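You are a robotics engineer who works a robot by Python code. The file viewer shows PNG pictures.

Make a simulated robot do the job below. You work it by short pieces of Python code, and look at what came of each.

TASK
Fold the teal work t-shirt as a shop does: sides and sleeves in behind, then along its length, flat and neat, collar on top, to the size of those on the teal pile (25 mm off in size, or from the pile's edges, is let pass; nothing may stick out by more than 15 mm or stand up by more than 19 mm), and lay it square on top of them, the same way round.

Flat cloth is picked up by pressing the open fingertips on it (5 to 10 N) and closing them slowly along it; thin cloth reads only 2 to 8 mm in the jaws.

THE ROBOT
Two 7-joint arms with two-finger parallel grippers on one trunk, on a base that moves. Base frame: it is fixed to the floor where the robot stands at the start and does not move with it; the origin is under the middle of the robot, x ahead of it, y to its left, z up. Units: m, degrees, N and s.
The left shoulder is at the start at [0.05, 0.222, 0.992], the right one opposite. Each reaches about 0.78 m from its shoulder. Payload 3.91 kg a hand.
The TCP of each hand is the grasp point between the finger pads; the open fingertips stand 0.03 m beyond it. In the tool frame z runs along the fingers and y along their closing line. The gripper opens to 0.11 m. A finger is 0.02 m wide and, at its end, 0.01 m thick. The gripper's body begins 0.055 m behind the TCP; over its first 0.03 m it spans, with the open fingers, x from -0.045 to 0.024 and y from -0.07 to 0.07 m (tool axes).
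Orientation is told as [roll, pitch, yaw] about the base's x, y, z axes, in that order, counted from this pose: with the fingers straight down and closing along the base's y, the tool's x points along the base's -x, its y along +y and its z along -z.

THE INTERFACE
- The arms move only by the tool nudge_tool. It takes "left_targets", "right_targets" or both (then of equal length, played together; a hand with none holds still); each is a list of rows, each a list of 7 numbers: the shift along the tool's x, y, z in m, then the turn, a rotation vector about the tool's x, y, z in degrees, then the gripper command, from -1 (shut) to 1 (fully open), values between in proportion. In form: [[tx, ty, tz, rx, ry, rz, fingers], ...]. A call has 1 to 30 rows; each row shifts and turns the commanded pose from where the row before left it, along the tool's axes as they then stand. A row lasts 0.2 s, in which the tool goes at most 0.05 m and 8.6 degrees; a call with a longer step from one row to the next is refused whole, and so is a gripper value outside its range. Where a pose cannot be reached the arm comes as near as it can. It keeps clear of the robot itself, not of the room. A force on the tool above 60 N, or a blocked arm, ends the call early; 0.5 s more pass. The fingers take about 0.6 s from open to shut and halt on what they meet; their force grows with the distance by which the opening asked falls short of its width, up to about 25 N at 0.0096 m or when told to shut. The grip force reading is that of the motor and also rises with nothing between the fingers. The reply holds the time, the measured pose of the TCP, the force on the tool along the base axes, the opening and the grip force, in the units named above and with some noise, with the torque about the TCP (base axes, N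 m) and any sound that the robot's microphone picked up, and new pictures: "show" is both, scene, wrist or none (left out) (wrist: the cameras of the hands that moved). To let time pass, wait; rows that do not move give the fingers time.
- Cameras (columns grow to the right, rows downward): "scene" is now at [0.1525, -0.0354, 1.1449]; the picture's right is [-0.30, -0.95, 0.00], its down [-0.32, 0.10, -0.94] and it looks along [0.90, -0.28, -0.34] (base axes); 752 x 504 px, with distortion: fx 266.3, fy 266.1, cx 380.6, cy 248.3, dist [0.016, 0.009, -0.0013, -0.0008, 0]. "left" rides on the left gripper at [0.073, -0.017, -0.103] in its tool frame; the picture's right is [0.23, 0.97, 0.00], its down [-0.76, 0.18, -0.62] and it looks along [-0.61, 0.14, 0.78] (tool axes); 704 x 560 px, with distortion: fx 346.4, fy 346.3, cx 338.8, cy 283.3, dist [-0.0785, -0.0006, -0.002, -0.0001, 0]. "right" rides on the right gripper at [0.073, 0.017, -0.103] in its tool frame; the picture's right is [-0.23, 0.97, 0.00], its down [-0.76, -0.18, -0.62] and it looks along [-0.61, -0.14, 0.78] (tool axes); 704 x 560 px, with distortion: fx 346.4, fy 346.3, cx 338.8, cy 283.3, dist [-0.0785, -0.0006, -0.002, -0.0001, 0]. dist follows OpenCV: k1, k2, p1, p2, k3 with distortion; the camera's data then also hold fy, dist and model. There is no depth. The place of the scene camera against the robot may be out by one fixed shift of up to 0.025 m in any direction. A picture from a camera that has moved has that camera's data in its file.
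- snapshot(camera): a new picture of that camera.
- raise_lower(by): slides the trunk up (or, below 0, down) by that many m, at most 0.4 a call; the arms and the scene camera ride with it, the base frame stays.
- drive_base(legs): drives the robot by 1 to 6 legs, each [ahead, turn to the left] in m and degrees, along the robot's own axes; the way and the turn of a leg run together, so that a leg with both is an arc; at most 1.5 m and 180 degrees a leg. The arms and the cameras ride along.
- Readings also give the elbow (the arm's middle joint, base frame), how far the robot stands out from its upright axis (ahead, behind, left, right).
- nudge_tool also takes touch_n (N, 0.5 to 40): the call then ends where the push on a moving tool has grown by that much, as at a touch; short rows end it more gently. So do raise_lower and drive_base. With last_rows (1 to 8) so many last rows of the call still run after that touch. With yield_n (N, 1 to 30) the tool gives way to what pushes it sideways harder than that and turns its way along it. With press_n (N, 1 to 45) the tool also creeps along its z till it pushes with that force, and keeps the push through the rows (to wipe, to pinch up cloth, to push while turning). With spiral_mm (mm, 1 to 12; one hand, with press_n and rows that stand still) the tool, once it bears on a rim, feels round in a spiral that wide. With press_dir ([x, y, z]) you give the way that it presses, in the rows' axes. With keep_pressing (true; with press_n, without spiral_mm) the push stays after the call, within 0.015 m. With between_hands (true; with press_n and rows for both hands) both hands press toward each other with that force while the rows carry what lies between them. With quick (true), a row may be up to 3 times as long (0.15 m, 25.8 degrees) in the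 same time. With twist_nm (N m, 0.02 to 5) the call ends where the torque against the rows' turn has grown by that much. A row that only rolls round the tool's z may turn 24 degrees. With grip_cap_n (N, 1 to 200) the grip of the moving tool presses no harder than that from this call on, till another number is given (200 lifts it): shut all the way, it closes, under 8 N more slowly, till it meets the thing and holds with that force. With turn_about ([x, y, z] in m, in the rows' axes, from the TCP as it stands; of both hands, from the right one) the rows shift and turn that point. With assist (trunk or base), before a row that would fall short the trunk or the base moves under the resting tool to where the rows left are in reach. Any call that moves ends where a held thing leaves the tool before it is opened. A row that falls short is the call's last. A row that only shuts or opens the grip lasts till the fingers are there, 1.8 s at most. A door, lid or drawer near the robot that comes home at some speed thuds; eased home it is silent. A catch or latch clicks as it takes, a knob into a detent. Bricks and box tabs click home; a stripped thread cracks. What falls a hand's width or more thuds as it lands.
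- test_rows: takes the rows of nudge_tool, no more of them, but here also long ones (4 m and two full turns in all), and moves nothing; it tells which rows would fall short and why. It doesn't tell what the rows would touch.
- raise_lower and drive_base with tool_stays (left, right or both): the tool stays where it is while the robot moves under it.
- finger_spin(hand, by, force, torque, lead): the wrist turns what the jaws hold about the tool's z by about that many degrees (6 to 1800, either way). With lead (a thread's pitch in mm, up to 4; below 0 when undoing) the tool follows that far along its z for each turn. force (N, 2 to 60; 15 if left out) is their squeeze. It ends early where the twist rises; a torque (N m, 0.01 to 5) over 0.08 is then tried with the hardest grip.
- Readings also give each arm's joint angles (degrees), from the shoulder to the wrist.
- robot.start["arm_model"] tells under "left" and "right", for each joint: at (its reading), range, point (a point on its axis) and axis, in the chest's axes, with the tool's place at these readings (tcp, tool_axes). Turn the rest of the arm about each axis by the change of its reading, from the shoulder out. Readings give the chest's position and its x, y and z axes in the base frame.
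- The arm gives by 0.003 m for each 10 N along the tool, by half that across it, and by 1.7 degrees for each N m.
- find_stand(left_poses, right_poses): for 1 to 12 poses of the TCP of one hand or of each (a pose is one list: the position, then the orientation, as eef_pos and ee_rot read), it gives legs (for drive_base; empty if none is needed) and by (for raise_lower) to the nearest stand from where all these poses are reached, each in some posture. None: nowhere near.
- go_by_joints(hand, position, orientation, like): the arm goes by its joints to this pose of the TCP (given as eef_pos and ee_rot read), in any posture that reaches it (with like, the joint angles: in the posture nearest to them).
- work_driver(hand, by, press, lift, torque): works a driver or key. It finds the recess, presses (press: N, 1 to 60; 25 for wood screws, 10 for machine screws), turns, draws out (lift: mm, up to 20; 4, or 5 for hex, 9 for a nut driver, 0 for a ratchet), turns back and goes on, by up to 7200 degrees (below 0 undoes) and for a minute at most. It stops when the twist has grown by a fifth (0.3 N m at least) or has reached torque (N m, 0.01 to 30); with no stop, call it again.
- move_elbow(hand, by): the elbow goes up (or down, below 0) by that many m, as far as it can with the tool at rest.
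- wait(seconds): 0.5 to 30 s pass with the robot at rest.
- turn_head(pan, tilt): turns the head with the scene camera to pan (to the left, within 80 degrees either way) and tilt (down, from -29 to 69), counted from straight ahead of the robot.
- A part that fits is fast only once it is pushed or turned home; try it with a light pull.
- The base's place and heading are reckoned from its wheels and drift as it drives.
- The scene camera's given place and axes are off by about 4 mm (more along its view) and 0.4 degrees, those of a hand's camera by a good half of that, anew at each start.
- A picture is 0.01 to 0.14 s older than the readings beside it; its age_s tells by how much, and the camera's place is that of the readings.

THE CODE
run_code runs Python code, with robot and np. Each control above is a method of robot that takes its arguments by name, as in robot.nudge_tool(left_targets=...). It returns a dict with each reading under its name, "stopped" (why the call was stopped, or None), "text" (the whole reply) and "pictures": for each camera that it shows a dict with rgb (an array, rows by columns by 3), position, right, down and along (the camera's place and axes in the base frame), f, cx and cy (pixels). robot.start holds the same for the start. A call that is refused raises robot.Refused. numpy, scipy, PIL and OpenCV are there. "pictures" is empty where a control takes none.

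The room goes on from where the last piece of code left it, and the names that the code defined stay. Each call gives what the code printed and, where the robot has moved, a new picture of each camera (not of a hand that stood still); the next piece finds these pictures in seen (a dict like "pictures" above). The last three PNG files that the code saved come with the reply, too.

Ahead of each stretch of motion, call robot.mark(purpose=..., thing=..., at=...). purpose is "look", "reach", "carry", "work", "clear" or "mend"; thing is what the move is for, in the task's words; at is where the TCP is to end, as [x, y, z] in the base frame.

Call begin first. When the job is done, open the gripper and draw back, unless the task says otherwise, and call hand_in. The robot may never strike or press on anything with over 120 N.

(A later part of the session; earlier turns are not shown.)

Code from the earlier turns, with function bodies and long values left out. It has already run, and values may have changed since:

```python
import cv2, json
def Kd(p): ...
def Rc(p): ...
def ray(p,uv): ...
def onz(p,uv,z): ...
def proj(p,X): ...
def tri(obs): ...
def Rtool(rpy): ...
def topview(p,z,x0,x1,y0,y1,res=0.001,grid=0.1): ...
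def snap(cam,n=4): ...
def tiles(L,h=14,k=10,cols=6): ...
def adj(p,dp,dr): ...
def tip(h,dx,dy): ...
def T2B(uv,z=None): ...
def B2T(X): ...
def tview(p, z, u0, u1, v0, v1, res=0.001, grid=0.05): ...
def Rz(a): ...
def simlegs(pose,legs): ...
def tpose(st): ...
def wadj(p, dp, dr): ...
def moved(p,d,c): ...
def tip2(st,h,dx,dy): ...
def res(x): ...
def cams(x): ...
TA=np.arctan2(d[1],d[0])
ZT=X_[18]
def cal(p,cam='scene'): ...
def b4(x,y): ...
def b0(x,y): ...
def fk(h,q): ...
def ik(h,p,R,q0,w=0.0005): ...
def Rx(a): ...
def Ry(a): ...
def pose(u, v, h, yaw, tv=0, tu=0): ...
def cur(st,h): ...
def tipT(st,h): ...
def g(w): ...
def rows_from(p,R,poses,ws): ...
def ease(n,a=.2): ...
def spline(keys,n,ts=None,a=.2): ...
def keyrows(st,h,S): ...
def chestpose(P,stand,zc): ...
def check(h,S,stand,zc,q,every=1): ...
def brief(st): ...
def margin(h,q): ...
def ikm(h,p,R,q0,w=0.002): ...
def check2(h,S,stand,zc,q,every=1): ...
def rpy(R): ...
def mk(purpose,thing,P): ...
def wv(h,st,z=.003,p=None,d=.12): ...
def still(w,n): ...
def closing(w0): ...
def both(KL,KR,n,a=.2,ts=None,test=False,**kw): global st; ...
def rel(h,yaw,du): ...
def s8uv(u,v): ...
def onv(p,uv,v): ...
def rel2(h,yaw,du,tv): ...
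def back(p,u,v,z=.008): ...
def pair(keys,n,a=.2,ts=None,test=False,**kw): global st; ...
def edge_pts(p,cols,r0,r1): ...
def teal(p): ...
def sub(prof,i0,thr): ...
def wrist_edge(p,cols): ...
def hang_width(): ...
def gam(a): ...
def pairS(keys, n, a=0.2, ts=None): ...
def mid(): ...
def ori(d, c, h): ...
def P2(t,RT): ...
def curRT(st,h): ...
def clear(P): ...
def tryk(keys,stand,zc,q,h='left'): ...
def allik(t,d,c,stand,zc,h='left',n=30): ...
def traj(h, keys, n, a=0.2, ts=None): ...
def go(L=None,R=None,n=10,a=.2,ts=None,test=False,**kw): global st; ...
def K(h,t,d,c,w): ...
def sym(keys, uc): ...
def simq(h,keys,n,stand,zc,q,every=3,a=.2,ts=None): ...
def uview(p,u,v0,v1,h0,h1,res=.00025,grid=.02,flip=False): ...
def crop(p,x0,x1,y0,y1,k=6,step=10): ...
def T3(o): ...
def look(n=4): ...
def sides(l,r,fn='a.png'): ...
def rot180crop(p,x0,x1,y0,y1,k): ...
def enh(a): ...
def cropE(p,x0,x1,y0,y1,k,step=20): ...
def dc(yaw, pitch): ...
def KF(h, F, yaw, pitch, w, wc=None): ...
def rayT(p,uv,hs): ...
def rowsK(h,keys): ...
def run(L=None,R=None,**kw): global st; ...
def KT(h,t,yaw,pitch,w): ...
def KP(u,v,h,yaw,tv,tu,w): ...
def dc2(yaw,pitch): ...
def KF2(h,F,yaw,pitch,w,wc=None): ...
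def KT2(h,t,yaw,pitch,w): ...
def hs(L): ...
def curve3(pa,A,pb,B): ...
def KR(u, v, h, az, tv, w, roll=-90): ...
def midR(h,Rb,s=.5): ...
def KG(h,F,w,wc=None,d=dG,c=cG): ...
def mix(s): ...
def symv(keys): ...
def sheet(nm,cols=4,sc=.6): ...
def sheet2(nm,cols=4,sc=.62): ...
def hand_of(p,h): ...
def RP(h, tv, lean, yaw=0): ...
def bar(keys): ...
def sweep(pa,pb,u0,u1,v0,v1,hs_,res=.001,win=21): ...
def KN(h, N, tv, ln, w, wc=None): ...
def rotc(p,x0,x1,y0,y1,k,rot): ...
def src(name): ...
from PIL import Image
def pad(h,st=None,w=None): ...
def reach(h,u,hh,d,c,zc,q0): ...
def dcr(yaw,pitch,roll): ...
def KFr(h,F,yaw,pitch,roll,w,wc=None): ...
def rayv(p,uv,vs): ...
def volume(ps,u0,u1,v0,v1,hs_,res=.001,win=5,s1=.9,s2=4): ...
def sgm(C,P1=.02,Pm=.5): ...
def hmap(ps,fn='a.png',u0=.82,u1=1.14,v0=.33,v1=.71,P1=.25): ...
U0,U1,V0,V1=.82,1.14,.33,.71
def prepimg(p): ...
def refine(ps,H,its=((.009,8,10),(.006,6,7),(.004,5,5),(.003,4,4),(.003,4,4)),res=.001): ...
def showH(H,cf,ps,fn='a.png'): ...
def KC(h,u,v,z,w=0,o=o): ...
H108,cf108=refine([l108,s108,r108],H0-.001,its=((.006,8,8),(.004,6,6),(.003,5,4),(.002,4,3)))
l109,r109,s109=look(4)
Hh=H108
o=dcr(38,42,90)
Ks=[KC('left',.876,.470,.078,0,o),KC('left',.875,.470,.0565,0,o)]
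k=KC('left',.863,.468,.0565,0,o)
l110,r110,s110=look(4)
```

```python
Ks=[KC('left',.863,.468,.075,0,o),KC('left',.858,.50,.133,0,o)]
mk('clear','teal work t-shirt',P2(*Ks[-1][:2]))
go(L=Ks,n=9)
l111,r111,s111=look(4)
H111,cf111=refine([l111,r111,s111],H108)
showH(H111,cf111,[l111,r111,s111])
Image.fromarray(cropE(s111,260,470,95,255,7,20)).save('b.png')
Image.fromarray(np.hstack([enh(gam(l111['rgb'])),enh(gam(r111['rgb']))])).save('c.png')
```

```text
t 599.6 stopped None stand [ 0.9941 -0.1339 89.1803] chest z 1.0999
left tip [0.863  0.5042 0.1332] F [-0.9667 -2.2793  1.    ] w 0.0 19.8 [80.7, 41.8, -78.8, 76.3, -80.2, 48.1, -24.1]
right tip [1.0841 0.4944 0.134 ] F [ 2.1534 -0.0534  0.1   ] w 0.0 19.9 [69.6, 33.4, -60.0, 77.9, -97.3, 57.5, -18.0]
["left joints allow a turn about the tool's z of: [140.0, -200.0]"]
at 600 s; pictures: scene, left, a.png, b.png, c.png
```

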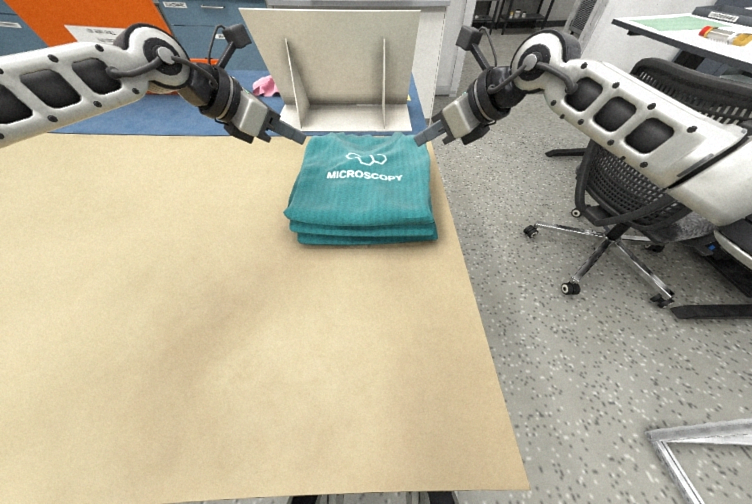

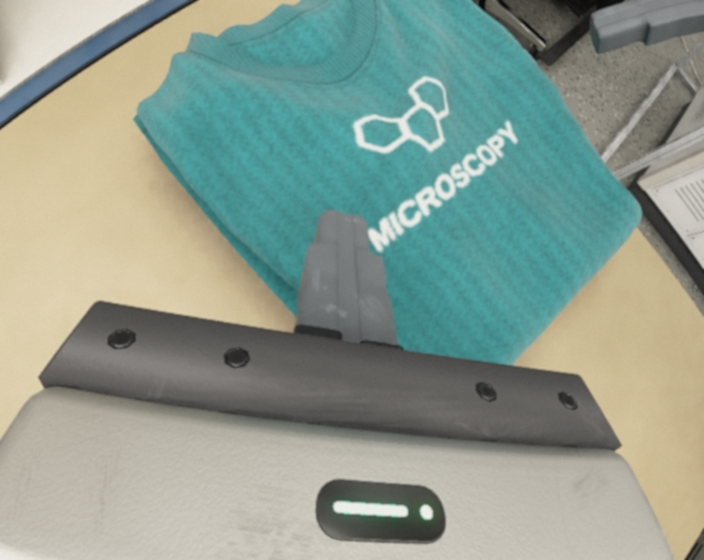

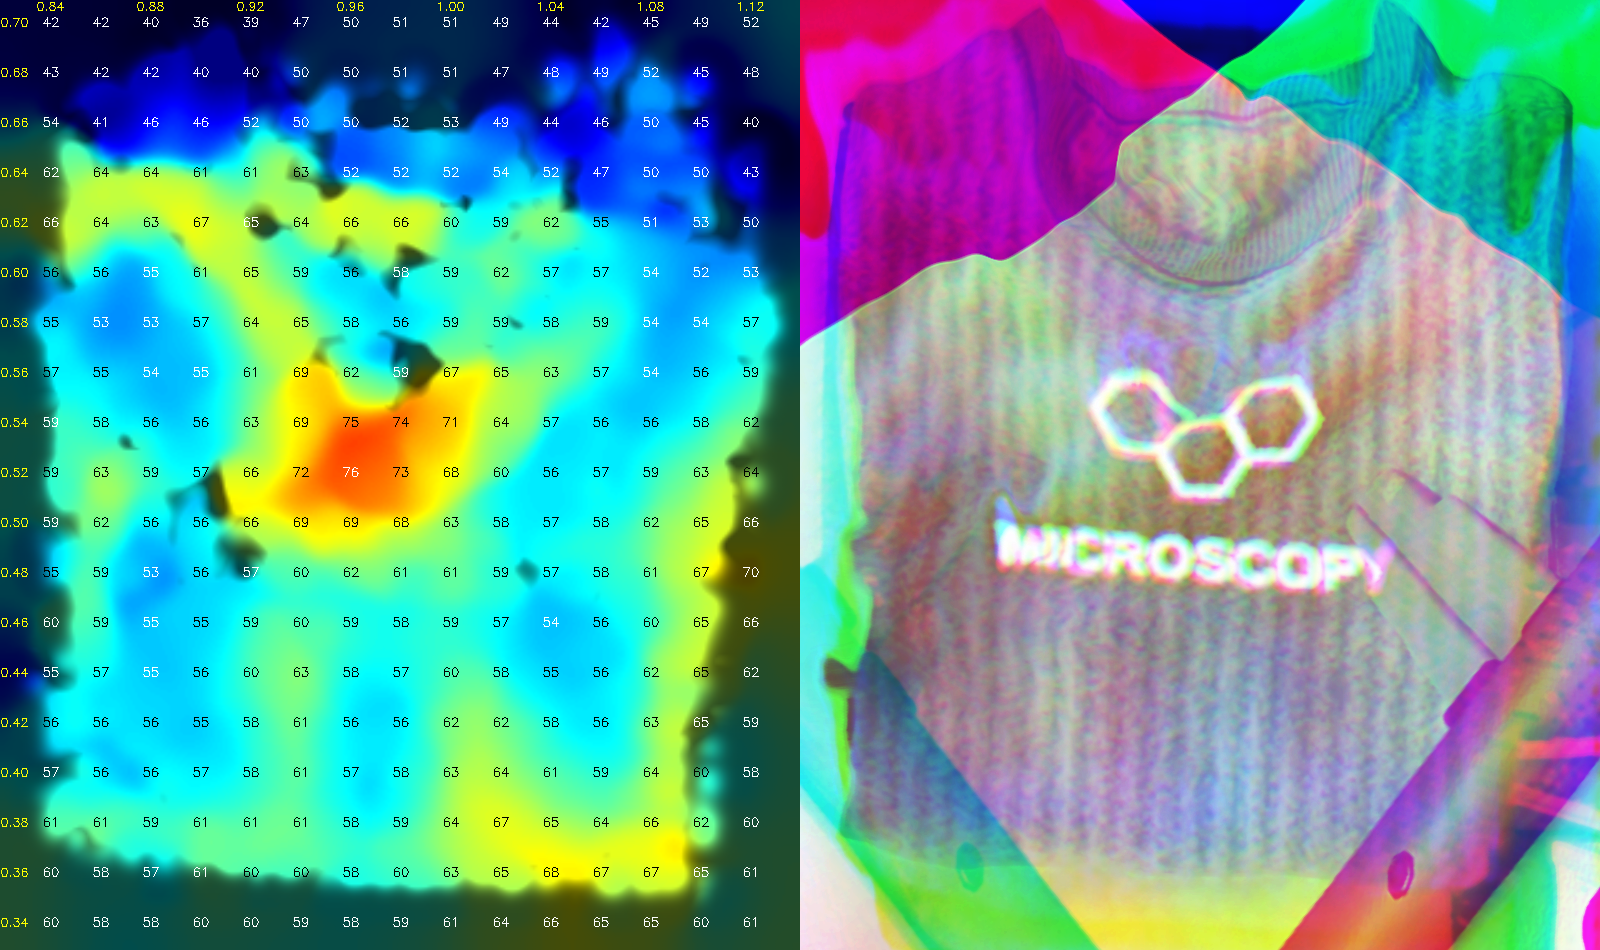

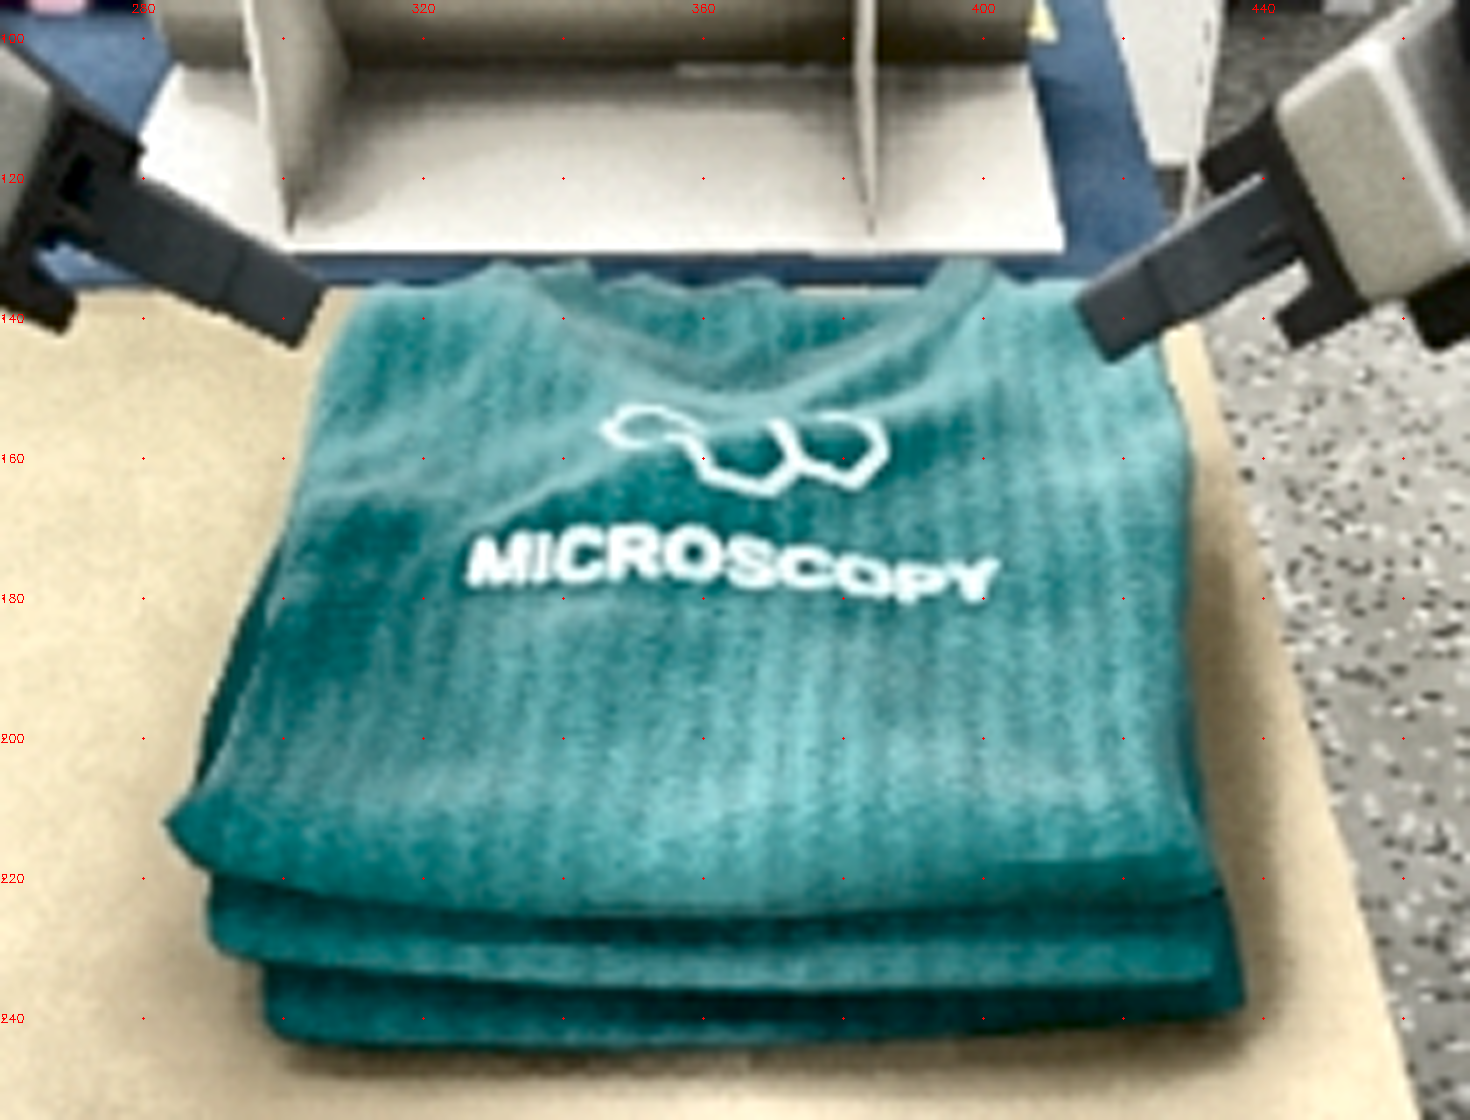

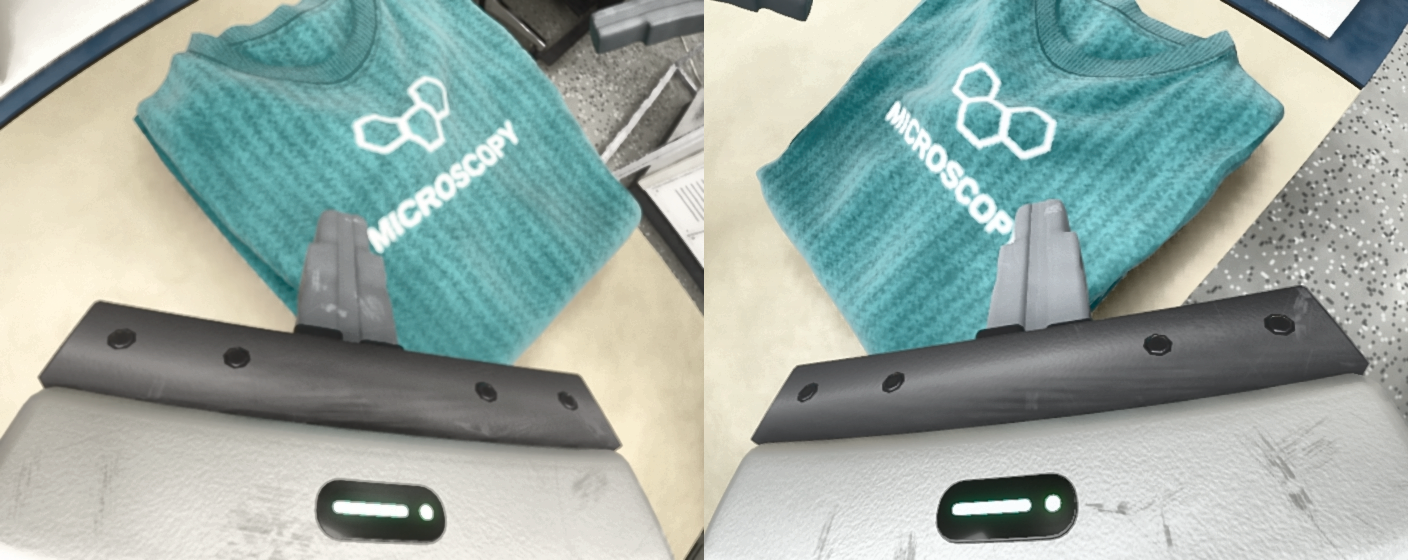

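```python
def stats(H,cf):
    us=np.arange(U0,U1-1e-9,.001); vs=np.arange(V1,V0+1e-9,-.001); U,V=np.meshgrid(us,vs)
    m=(U>.86)&(U<1.09)&(V>.38)&(V<.62)&(cf>.2)
    i=np.argmax(np.where(m,H,0)); print('median',np.median(H[m]).round(4),'max',H.ravel()[i].round(4),'at',U.ravel()[i].round(3),V.ravel()[i].round(3))
    return U,V
Hf,cff=refine([l111,r111],H111,its=((.004,4,3),(.003,3,2),(.003,3,2)))
stats(H111,cf111); stats(Hf,cff)
Hf9,cff9=refine([l109,r109],H108,its=((.004,4,3),(.003,3,2),(.003,3,2)))
stats(Hf9,cff9)
for nm,Hh in (('now',Hf),('before',Hf9)):
    print(nm,'      ',[round(u,2) for u in np.arange(.91,1.035,.01)])
    for v in np.arange(.59,.475,-.01):
        print('%.2f'%v,[int(round(1000*Hh[int((V1-v)/.001),int((u-U0)/.001)])) for u in np.arange(.91,1.035,.01)])
showH(Hf,cff,[l111,r111])
```

```text
median 0.0588 max 0.0766 at 0.961 0.533
median 0.0584 max 0.0787 at 0.981 0.537
median 0.0588 max 0.078 at 0.981 0.536
now        [np.float64(0.91), np.float64(0.92), np.float64(0.93), np.float64(0.94), np.float64(0.95), np.float64(0.96), np.float64(0.97), np.float64(0.98), np.float64(0.99), np.float64(1.0), np.float64(1.01), np.float64(1.02), np.float64(1.03)]
0.59 [62, 67, 64, 61, 58, 56, 53, 58, 60, 58, 60, 60, 57]
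0.58 [59, 65, 66, 64, 61, 59, 56, 55, 57, 59, 62, 58, 57]
0.57 [58, 63, 65, 66, 62, 57, 53, 54, 60, 61, 61, 59, 61]
0.56 [58, 61, 64, 68, 63, 61, 61, 60, 62, 68, 69, 63, 64]
0.55 [58, 62, 66, 69, 70, 65, 64, 72, 70, 70, 70, 65, 64]
0.54 [59, 63, 66, 68, 69, 72, 74, 78, 73, 71, 66, 63, 62]
0.53 [59, 64, 66, 70, 67, 75, 76, 77, 71, 69, 67, 61, 59]
0.52 [66, 66, 68, 74, 76, 75, 74, 72, 68, 66, 65, 59, 56]
0.51 [68, 68, 71, 73, 74, 74, 72, 72, 69, 64, 60, 57, 56]
0.50 [63, 65, 64, 63, 69, 69, 67, 65, 63, 61, 59, 57, 56]
0.49 [55, 60, 59, 59, 67, 66, 63, 63, 61, 60, 59, 56, 57]
0.48 [55, 56, 57, 59, 59, 60, 61, 60, 57, 59, 58, 56, 56]
before        [np.float64(0.91), np.float64(0.92), np.float64(0.93), np.float64(0.94), np.float64(0.95), np.float64(0.96), np.float64(0.97), np.float64(0.98), np.float64(0.99), np.float64(1.0), np.float64(1.01), np.float64(1.02), np.float64(1.03)]
0.59 [63, 66, 64, 61, 58, 56, 54, 61, 60, 58, 60, 59, 58]
0.58 [60, 66, 66, 64, 61, 58, 57, 56, 57, 59, 61, 59, 58]
0.57 [59, 65, 65, 66, 65, 61, 61, 59, 60, 62, 62, 60, 60]
0.56 [57, 61, 63, 67, 69, 59, 62, 62, 62, 67, 71, 63, 63]
0.55 [60, 62, 64, 68, 69, 64, 65, 71, 69, 69, 73, 63, 62]
0.54 [63, 64, 65, 67, 68, 69, 69, 77, 72, 68, 65, 62, 61]
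0.53 [60, 63, 66, 68, 67, 72, 72, 76, 68, 66, 67, 60, 58]
0.52 [58, 62, 65, 69, 71, 72, 71, 70, 67, 65, 68, 60, 56]
0.51 [58, 61, 64, 69, 71, 71, 70, 68, 68, 64, 60, 57, 56]
0.50 [57, 61, 64, 64, 70, 70, 69, 64, 64, 61, 59, 57, 55]
0.49 [56, 58, 61, 63, 66, 68, 65, 62, 62, 61, 57, 57, 54]
0.48 [55, 57, 60, 63, 65, 65, 61, 61, 59, 57, 59, 55, 54]
at 600 s; pictures: a.png
```

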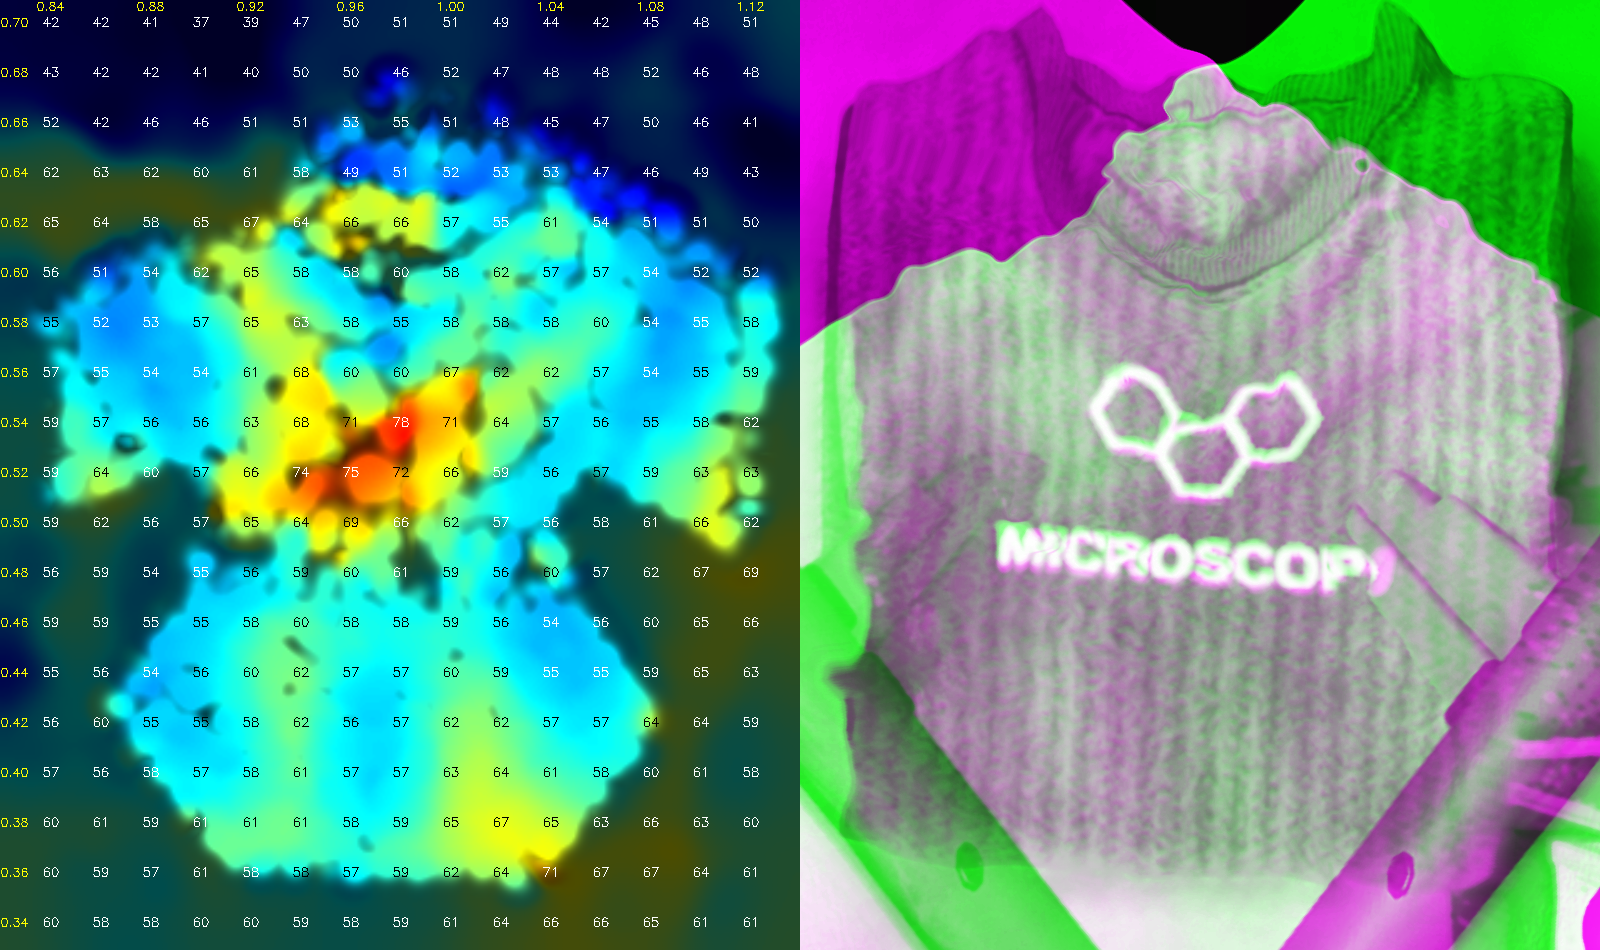

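```python
l112,r112,s112=look(8)
A=crop(l112,340,470,60,170,7,10); B=crop(r112,240,370,55,165,7,10)
Image.fromarray(np.hstack([A,B])).save('a.png')
```

```text
at 600 s; pictures: a.png
```

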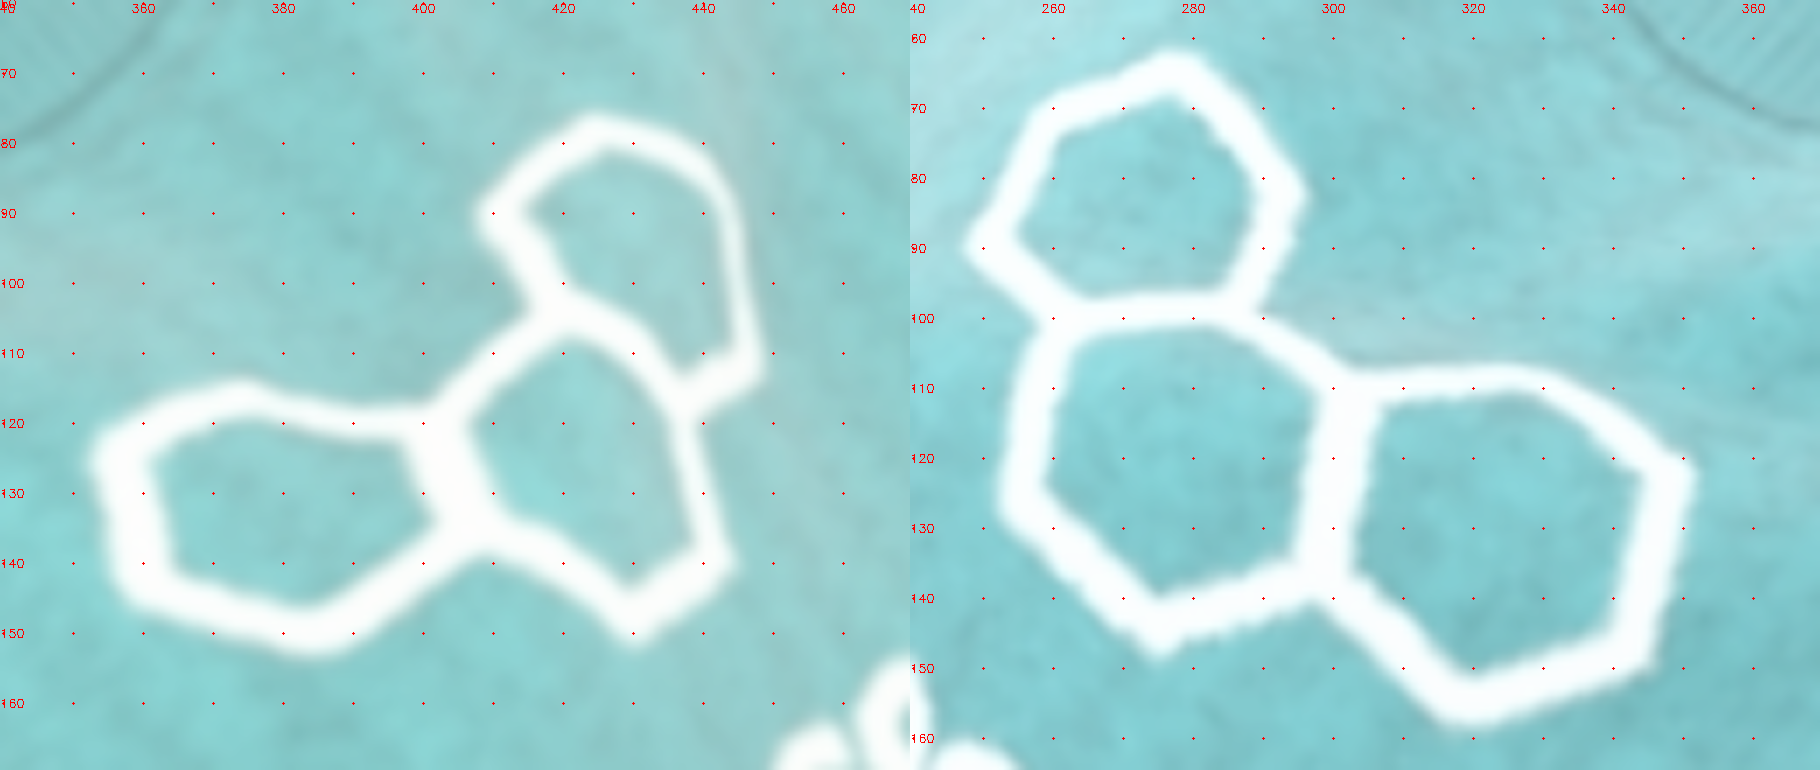

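```python
prs={'L NW':((356,124),(277,65)),'L NE':((374,116),(292,82)),'jE':((402,120),(286,98.5)),'jSE':((407,136),(262,100)),'L SW':((385,150),(250.5,89)),'L W':((360,143),(259,71)),
'jNE':((420,104),(302,110)),'jE2':((437,117),(299,137)),'C SE':((442,139),(275,144)),'C SW':((430,148),(255,126)),'R NW':((411,90),(328,109)),'R NE':((425,78.5),(348,122)),'R E':((442,86),(342,147)),'R SE':((446,112),(319,155))}
for k,(a,b) in prs.items(): print(k,T3([(l112,a),(r112,b)]))
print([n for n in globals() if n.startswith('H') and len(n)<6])
```

```text
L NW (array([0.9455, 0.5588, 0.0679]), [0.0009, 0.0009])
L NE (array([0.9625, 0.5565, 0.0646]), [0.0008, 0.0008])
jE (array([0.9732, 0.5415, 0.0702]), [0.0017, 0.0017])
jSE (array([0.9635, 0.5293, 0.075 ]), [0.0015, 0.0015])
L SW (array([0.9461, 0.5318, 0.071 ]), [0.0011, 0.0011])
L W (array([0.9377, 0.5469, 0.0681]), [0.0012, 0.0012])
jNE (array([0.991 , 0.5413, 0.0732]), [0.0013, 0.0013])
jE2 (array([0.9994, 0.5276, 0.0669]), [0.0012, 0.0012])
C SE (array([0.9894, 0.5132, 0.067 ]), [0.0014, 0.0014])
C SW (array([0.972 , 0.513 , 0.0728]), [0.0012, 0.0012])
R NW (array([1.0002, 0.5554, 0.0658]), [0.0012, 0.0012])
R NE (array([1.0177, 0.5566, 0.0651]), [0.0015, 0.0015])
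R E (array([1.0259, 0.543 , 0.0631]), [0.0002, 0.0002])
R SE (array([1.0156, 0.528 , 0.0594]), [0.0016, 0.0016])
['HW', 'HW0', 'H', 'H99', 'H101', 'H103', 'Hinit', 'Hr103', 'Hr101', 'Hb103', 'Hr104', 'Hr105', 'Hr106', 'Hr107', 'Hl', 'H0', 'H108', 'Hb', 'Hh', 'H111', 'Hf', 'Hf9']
at 600 s; pictures: none, as the robot has not moved
```

```python
from scipy.optimize import least_squares
def shiftp(p,d):
    q=dict(p); q['position']=np.array(p['position'])+d; return q
# mean mis-closure of the rays
D=[]
for k,(a,b) in prs.items():
    X,_=tri([(l112,a),(r112,b)]); r=ray(l112,[a])[0]; o_=np.array(l112['position']); P=o_+r*((X-o_)@r); D.append(X-P)
D=np.array(D); d=np.median(D,0); print(d, Rz(-np.degrees(TA))@d)
la,ra=shiftp(l112,d),shiftp(r112,-d)
Hg,cfg=refine([la,ra],H111,its=((.006,6,5),(.004,4,3),(.003,3,2),(.003,3,2)))
stats(Hg,cfg); print(np.median(cfg[cfg>.1]),np.median(cff[cff>.1]))
print('     ',[float(round(u,2)) for u in np.arange(.91,1.035,.01)])
for v in np.arange(.61,.475,-.01):
    print('%.2f'%v,[int(round(1000*Hg[int((V1-v)/.001),int((u-U0)/.001)])) for u in np.arange(.91,1.035,.01)])
showH(Hg,cfg,[la,ra])
for n in ['H99','H101','Hr101','H103','Hr103','Hr104','Hr105','Hr106','Hr107','H108','H111']:
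    Hh=globals()[n]
    if Hh.shape==H111.shape: print(n,end=' '); stats(Hh,np.ones_like(Hh))
    else: print(n,Hh.shape)
```

```text
[0.0005 0.0011 0.0003] [0.     0.0012 0.0003]
median 0.0583 max 0.0767 at 0.971 0.53
0.75433445 0.52398443
      [0.91, 0.92, 0.93, 0.94, 0.95, 0.96, 0.97, 0.98, 0.99, 1.0, 1.01, 1.02, 1.03]
0.61 [64, 64, 60, 56, 54, 52, 62, 57, 58, 53, 55, 57, 58]
0.60 [64, 65, 62, 58, 55, 52, 51, 50, 52, 54, 56, 61, 59]
0.59 [62, 66, 65, 62, 58, 55, 53, 53, 55, 57, 60, 60, 57]
0.58 [60, 65, 66, 64, 61, 59, 57, 56, 57, 59, 62, 59, 58]
0.57 [58, 62, 65, 66, 65, 63, 60, 59, 59, 61, 61, 60, 61]
0.56 [57, 61, 64, 67, 67, 65, 63, 61, 62, 64, 63, 64, 64]
0.55 [58, 62, 66, 68, 69, 66, 66, 68, 69, 69, 69, 66, 64]
0.54 [58, 63, 66, 69, 70, 70, 69, 73, 73, 71, 66, 63, 61]
0.53 [58, 63, 66, 70, 72, 72, 77, 76, 71, 68, 62, 60, 57]
0.52 [66, 66, 68, 73, 75, 76, 75, 71, 68, 65, 63, 58, 56]
0.51 [68, 67, 70, 73, 74, 73, 73, 71, 67, 63, 60, 57, 56]
0.50 [67, 65, 63, 66, 69, 68, 66, 67, 65, 61, 59, 57, 56]
0.49 [56, 56, 59, 61, 64, 64, 63, 67, 70, 59, 58, 56, 60]
0.48 [55, 55, 57, 58, 60, 60, 60, 59, 59, 59, 58, 56, 55]
H99 (190, 160)
H101 (190, 160)
Hr101 median 0.0607 max 0.0781 at 0.955 0.534
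H103 (190, 160)
Hr103 median 0.0598 max 0.0779 at 0.954 0.534
Hr104 median 0.06 max 0.0775 at 0.954 0.536
Hr105 median 0.0572 max 0.0739 at 0.961 0.533
Hr106 median 0.0598 max 0.0763 at 0.957 0.537
Hr107 median 0.0591 max 0.0765 at 0.96 0.543
H108 median 0.0589 max 0.0747 at 0.962 0.535
H111 median 0.0589 max 0.0766 at 0.961 0.533
at 600 s; pictures: a.png
```

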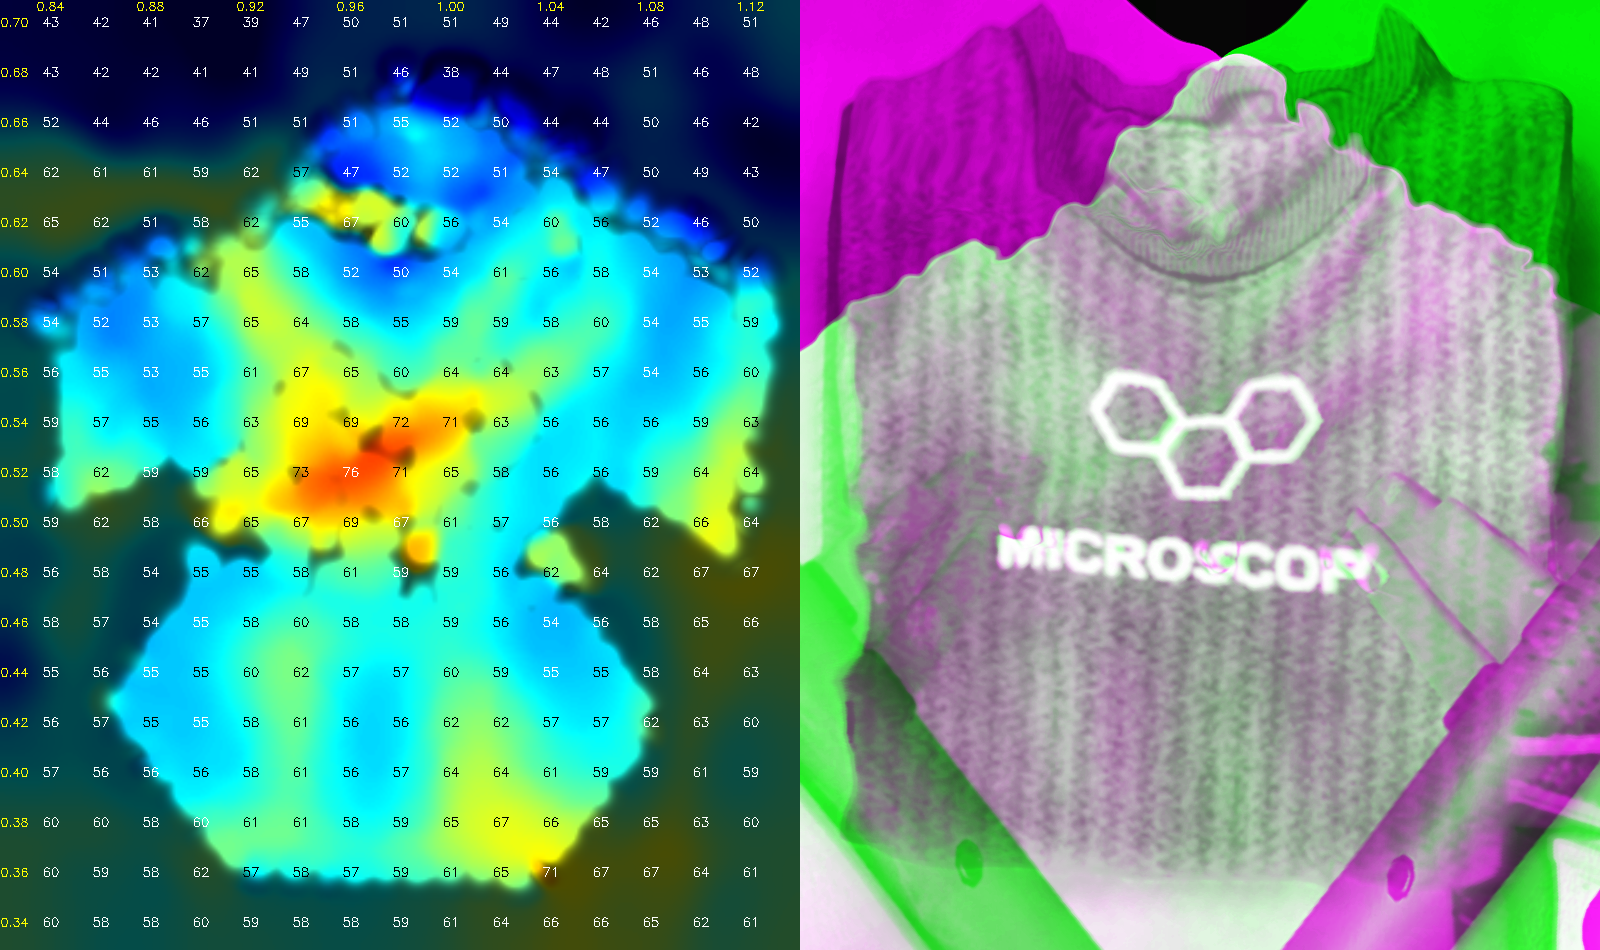

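```python
import re
names=sorted([n for n in globals() if re.fullmatch(r's\d+',n) and isinstance(globals()[n],dict) and 'rgb' in globals()[n]],key=lambda n:int(n[1:]))
print(names)
def sheet(ns,w=376,cols=5,box=None):
    ims=[]
    for n in ns:
        a=globals()[n]['rgb']
        if box: a=a[box[2]:box[3],box[0]:box[1]]
        a=cv2.resize(a,(w,int(w*a.shape[0]/a.shape[1])),interpolation=cv2.INTER_AREA if a.shape[1]>w else cv2.INTER_CUBIC); a=np.ascontiguousarray(a); cv2.putText(a,n,(4,18),0,.6,(255,0,0),2); ims.append(a)
    while len(ims)%cols: ims.append(np.zeros_like(ims[0]))
    return np.vstack([np.hstack(ims[i:i+cols]) for i in range(0,len(ims),cols)])
ns=names
k=(len(ns)+2)//3
for i,fn in enumerate(('a.png','b.png','c.png')): Image.fromarray(sheet(ns[i*k:(i+1)*k],300,6)).save(fn)
```

```text
['s2', 's3', 's4', 's5', 's7', 's8', 's9', 's10', 's11', 's12', 's13', 's14', 's15', 's16', 's17', 's18', 's19', 's20', 's21', 's22', 's23', 's24', 's25', 's26', 's27', 's28', 's29', 's30', 's31', 's32', 's33', 's34', 's35', 's36', 's37', 's38', 's39', 's40', 's41', 's42', 's43', 's44', 's45', 's46', 's47', 's48', 's49', 's50', 's51', 's52', 's53', 's54', 's55', 's56', 's57', 's58', 's59', 's60', 's61', 's62', 's63', 's64', 's65', 's66', 's67', 's68', 's69', 's70', 's71', 's72', 's73', 's74', 's75', 's76', 's77', 's78', 's79', 's80', 's81', 's82', 's83', 's84', 's85', 's86', 's87', 's88', 's89', 's90', 's91', 's92', 's93', 's94', 's95', 's96', 's97', 's98', 's99', 's100', 's101', 's102', 's103', 's104', 's105', 's106', 's107', 's108', 's109', 's110', 's111', 's112']
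at 600 s; pictures: a.png, b.png, c.png
```

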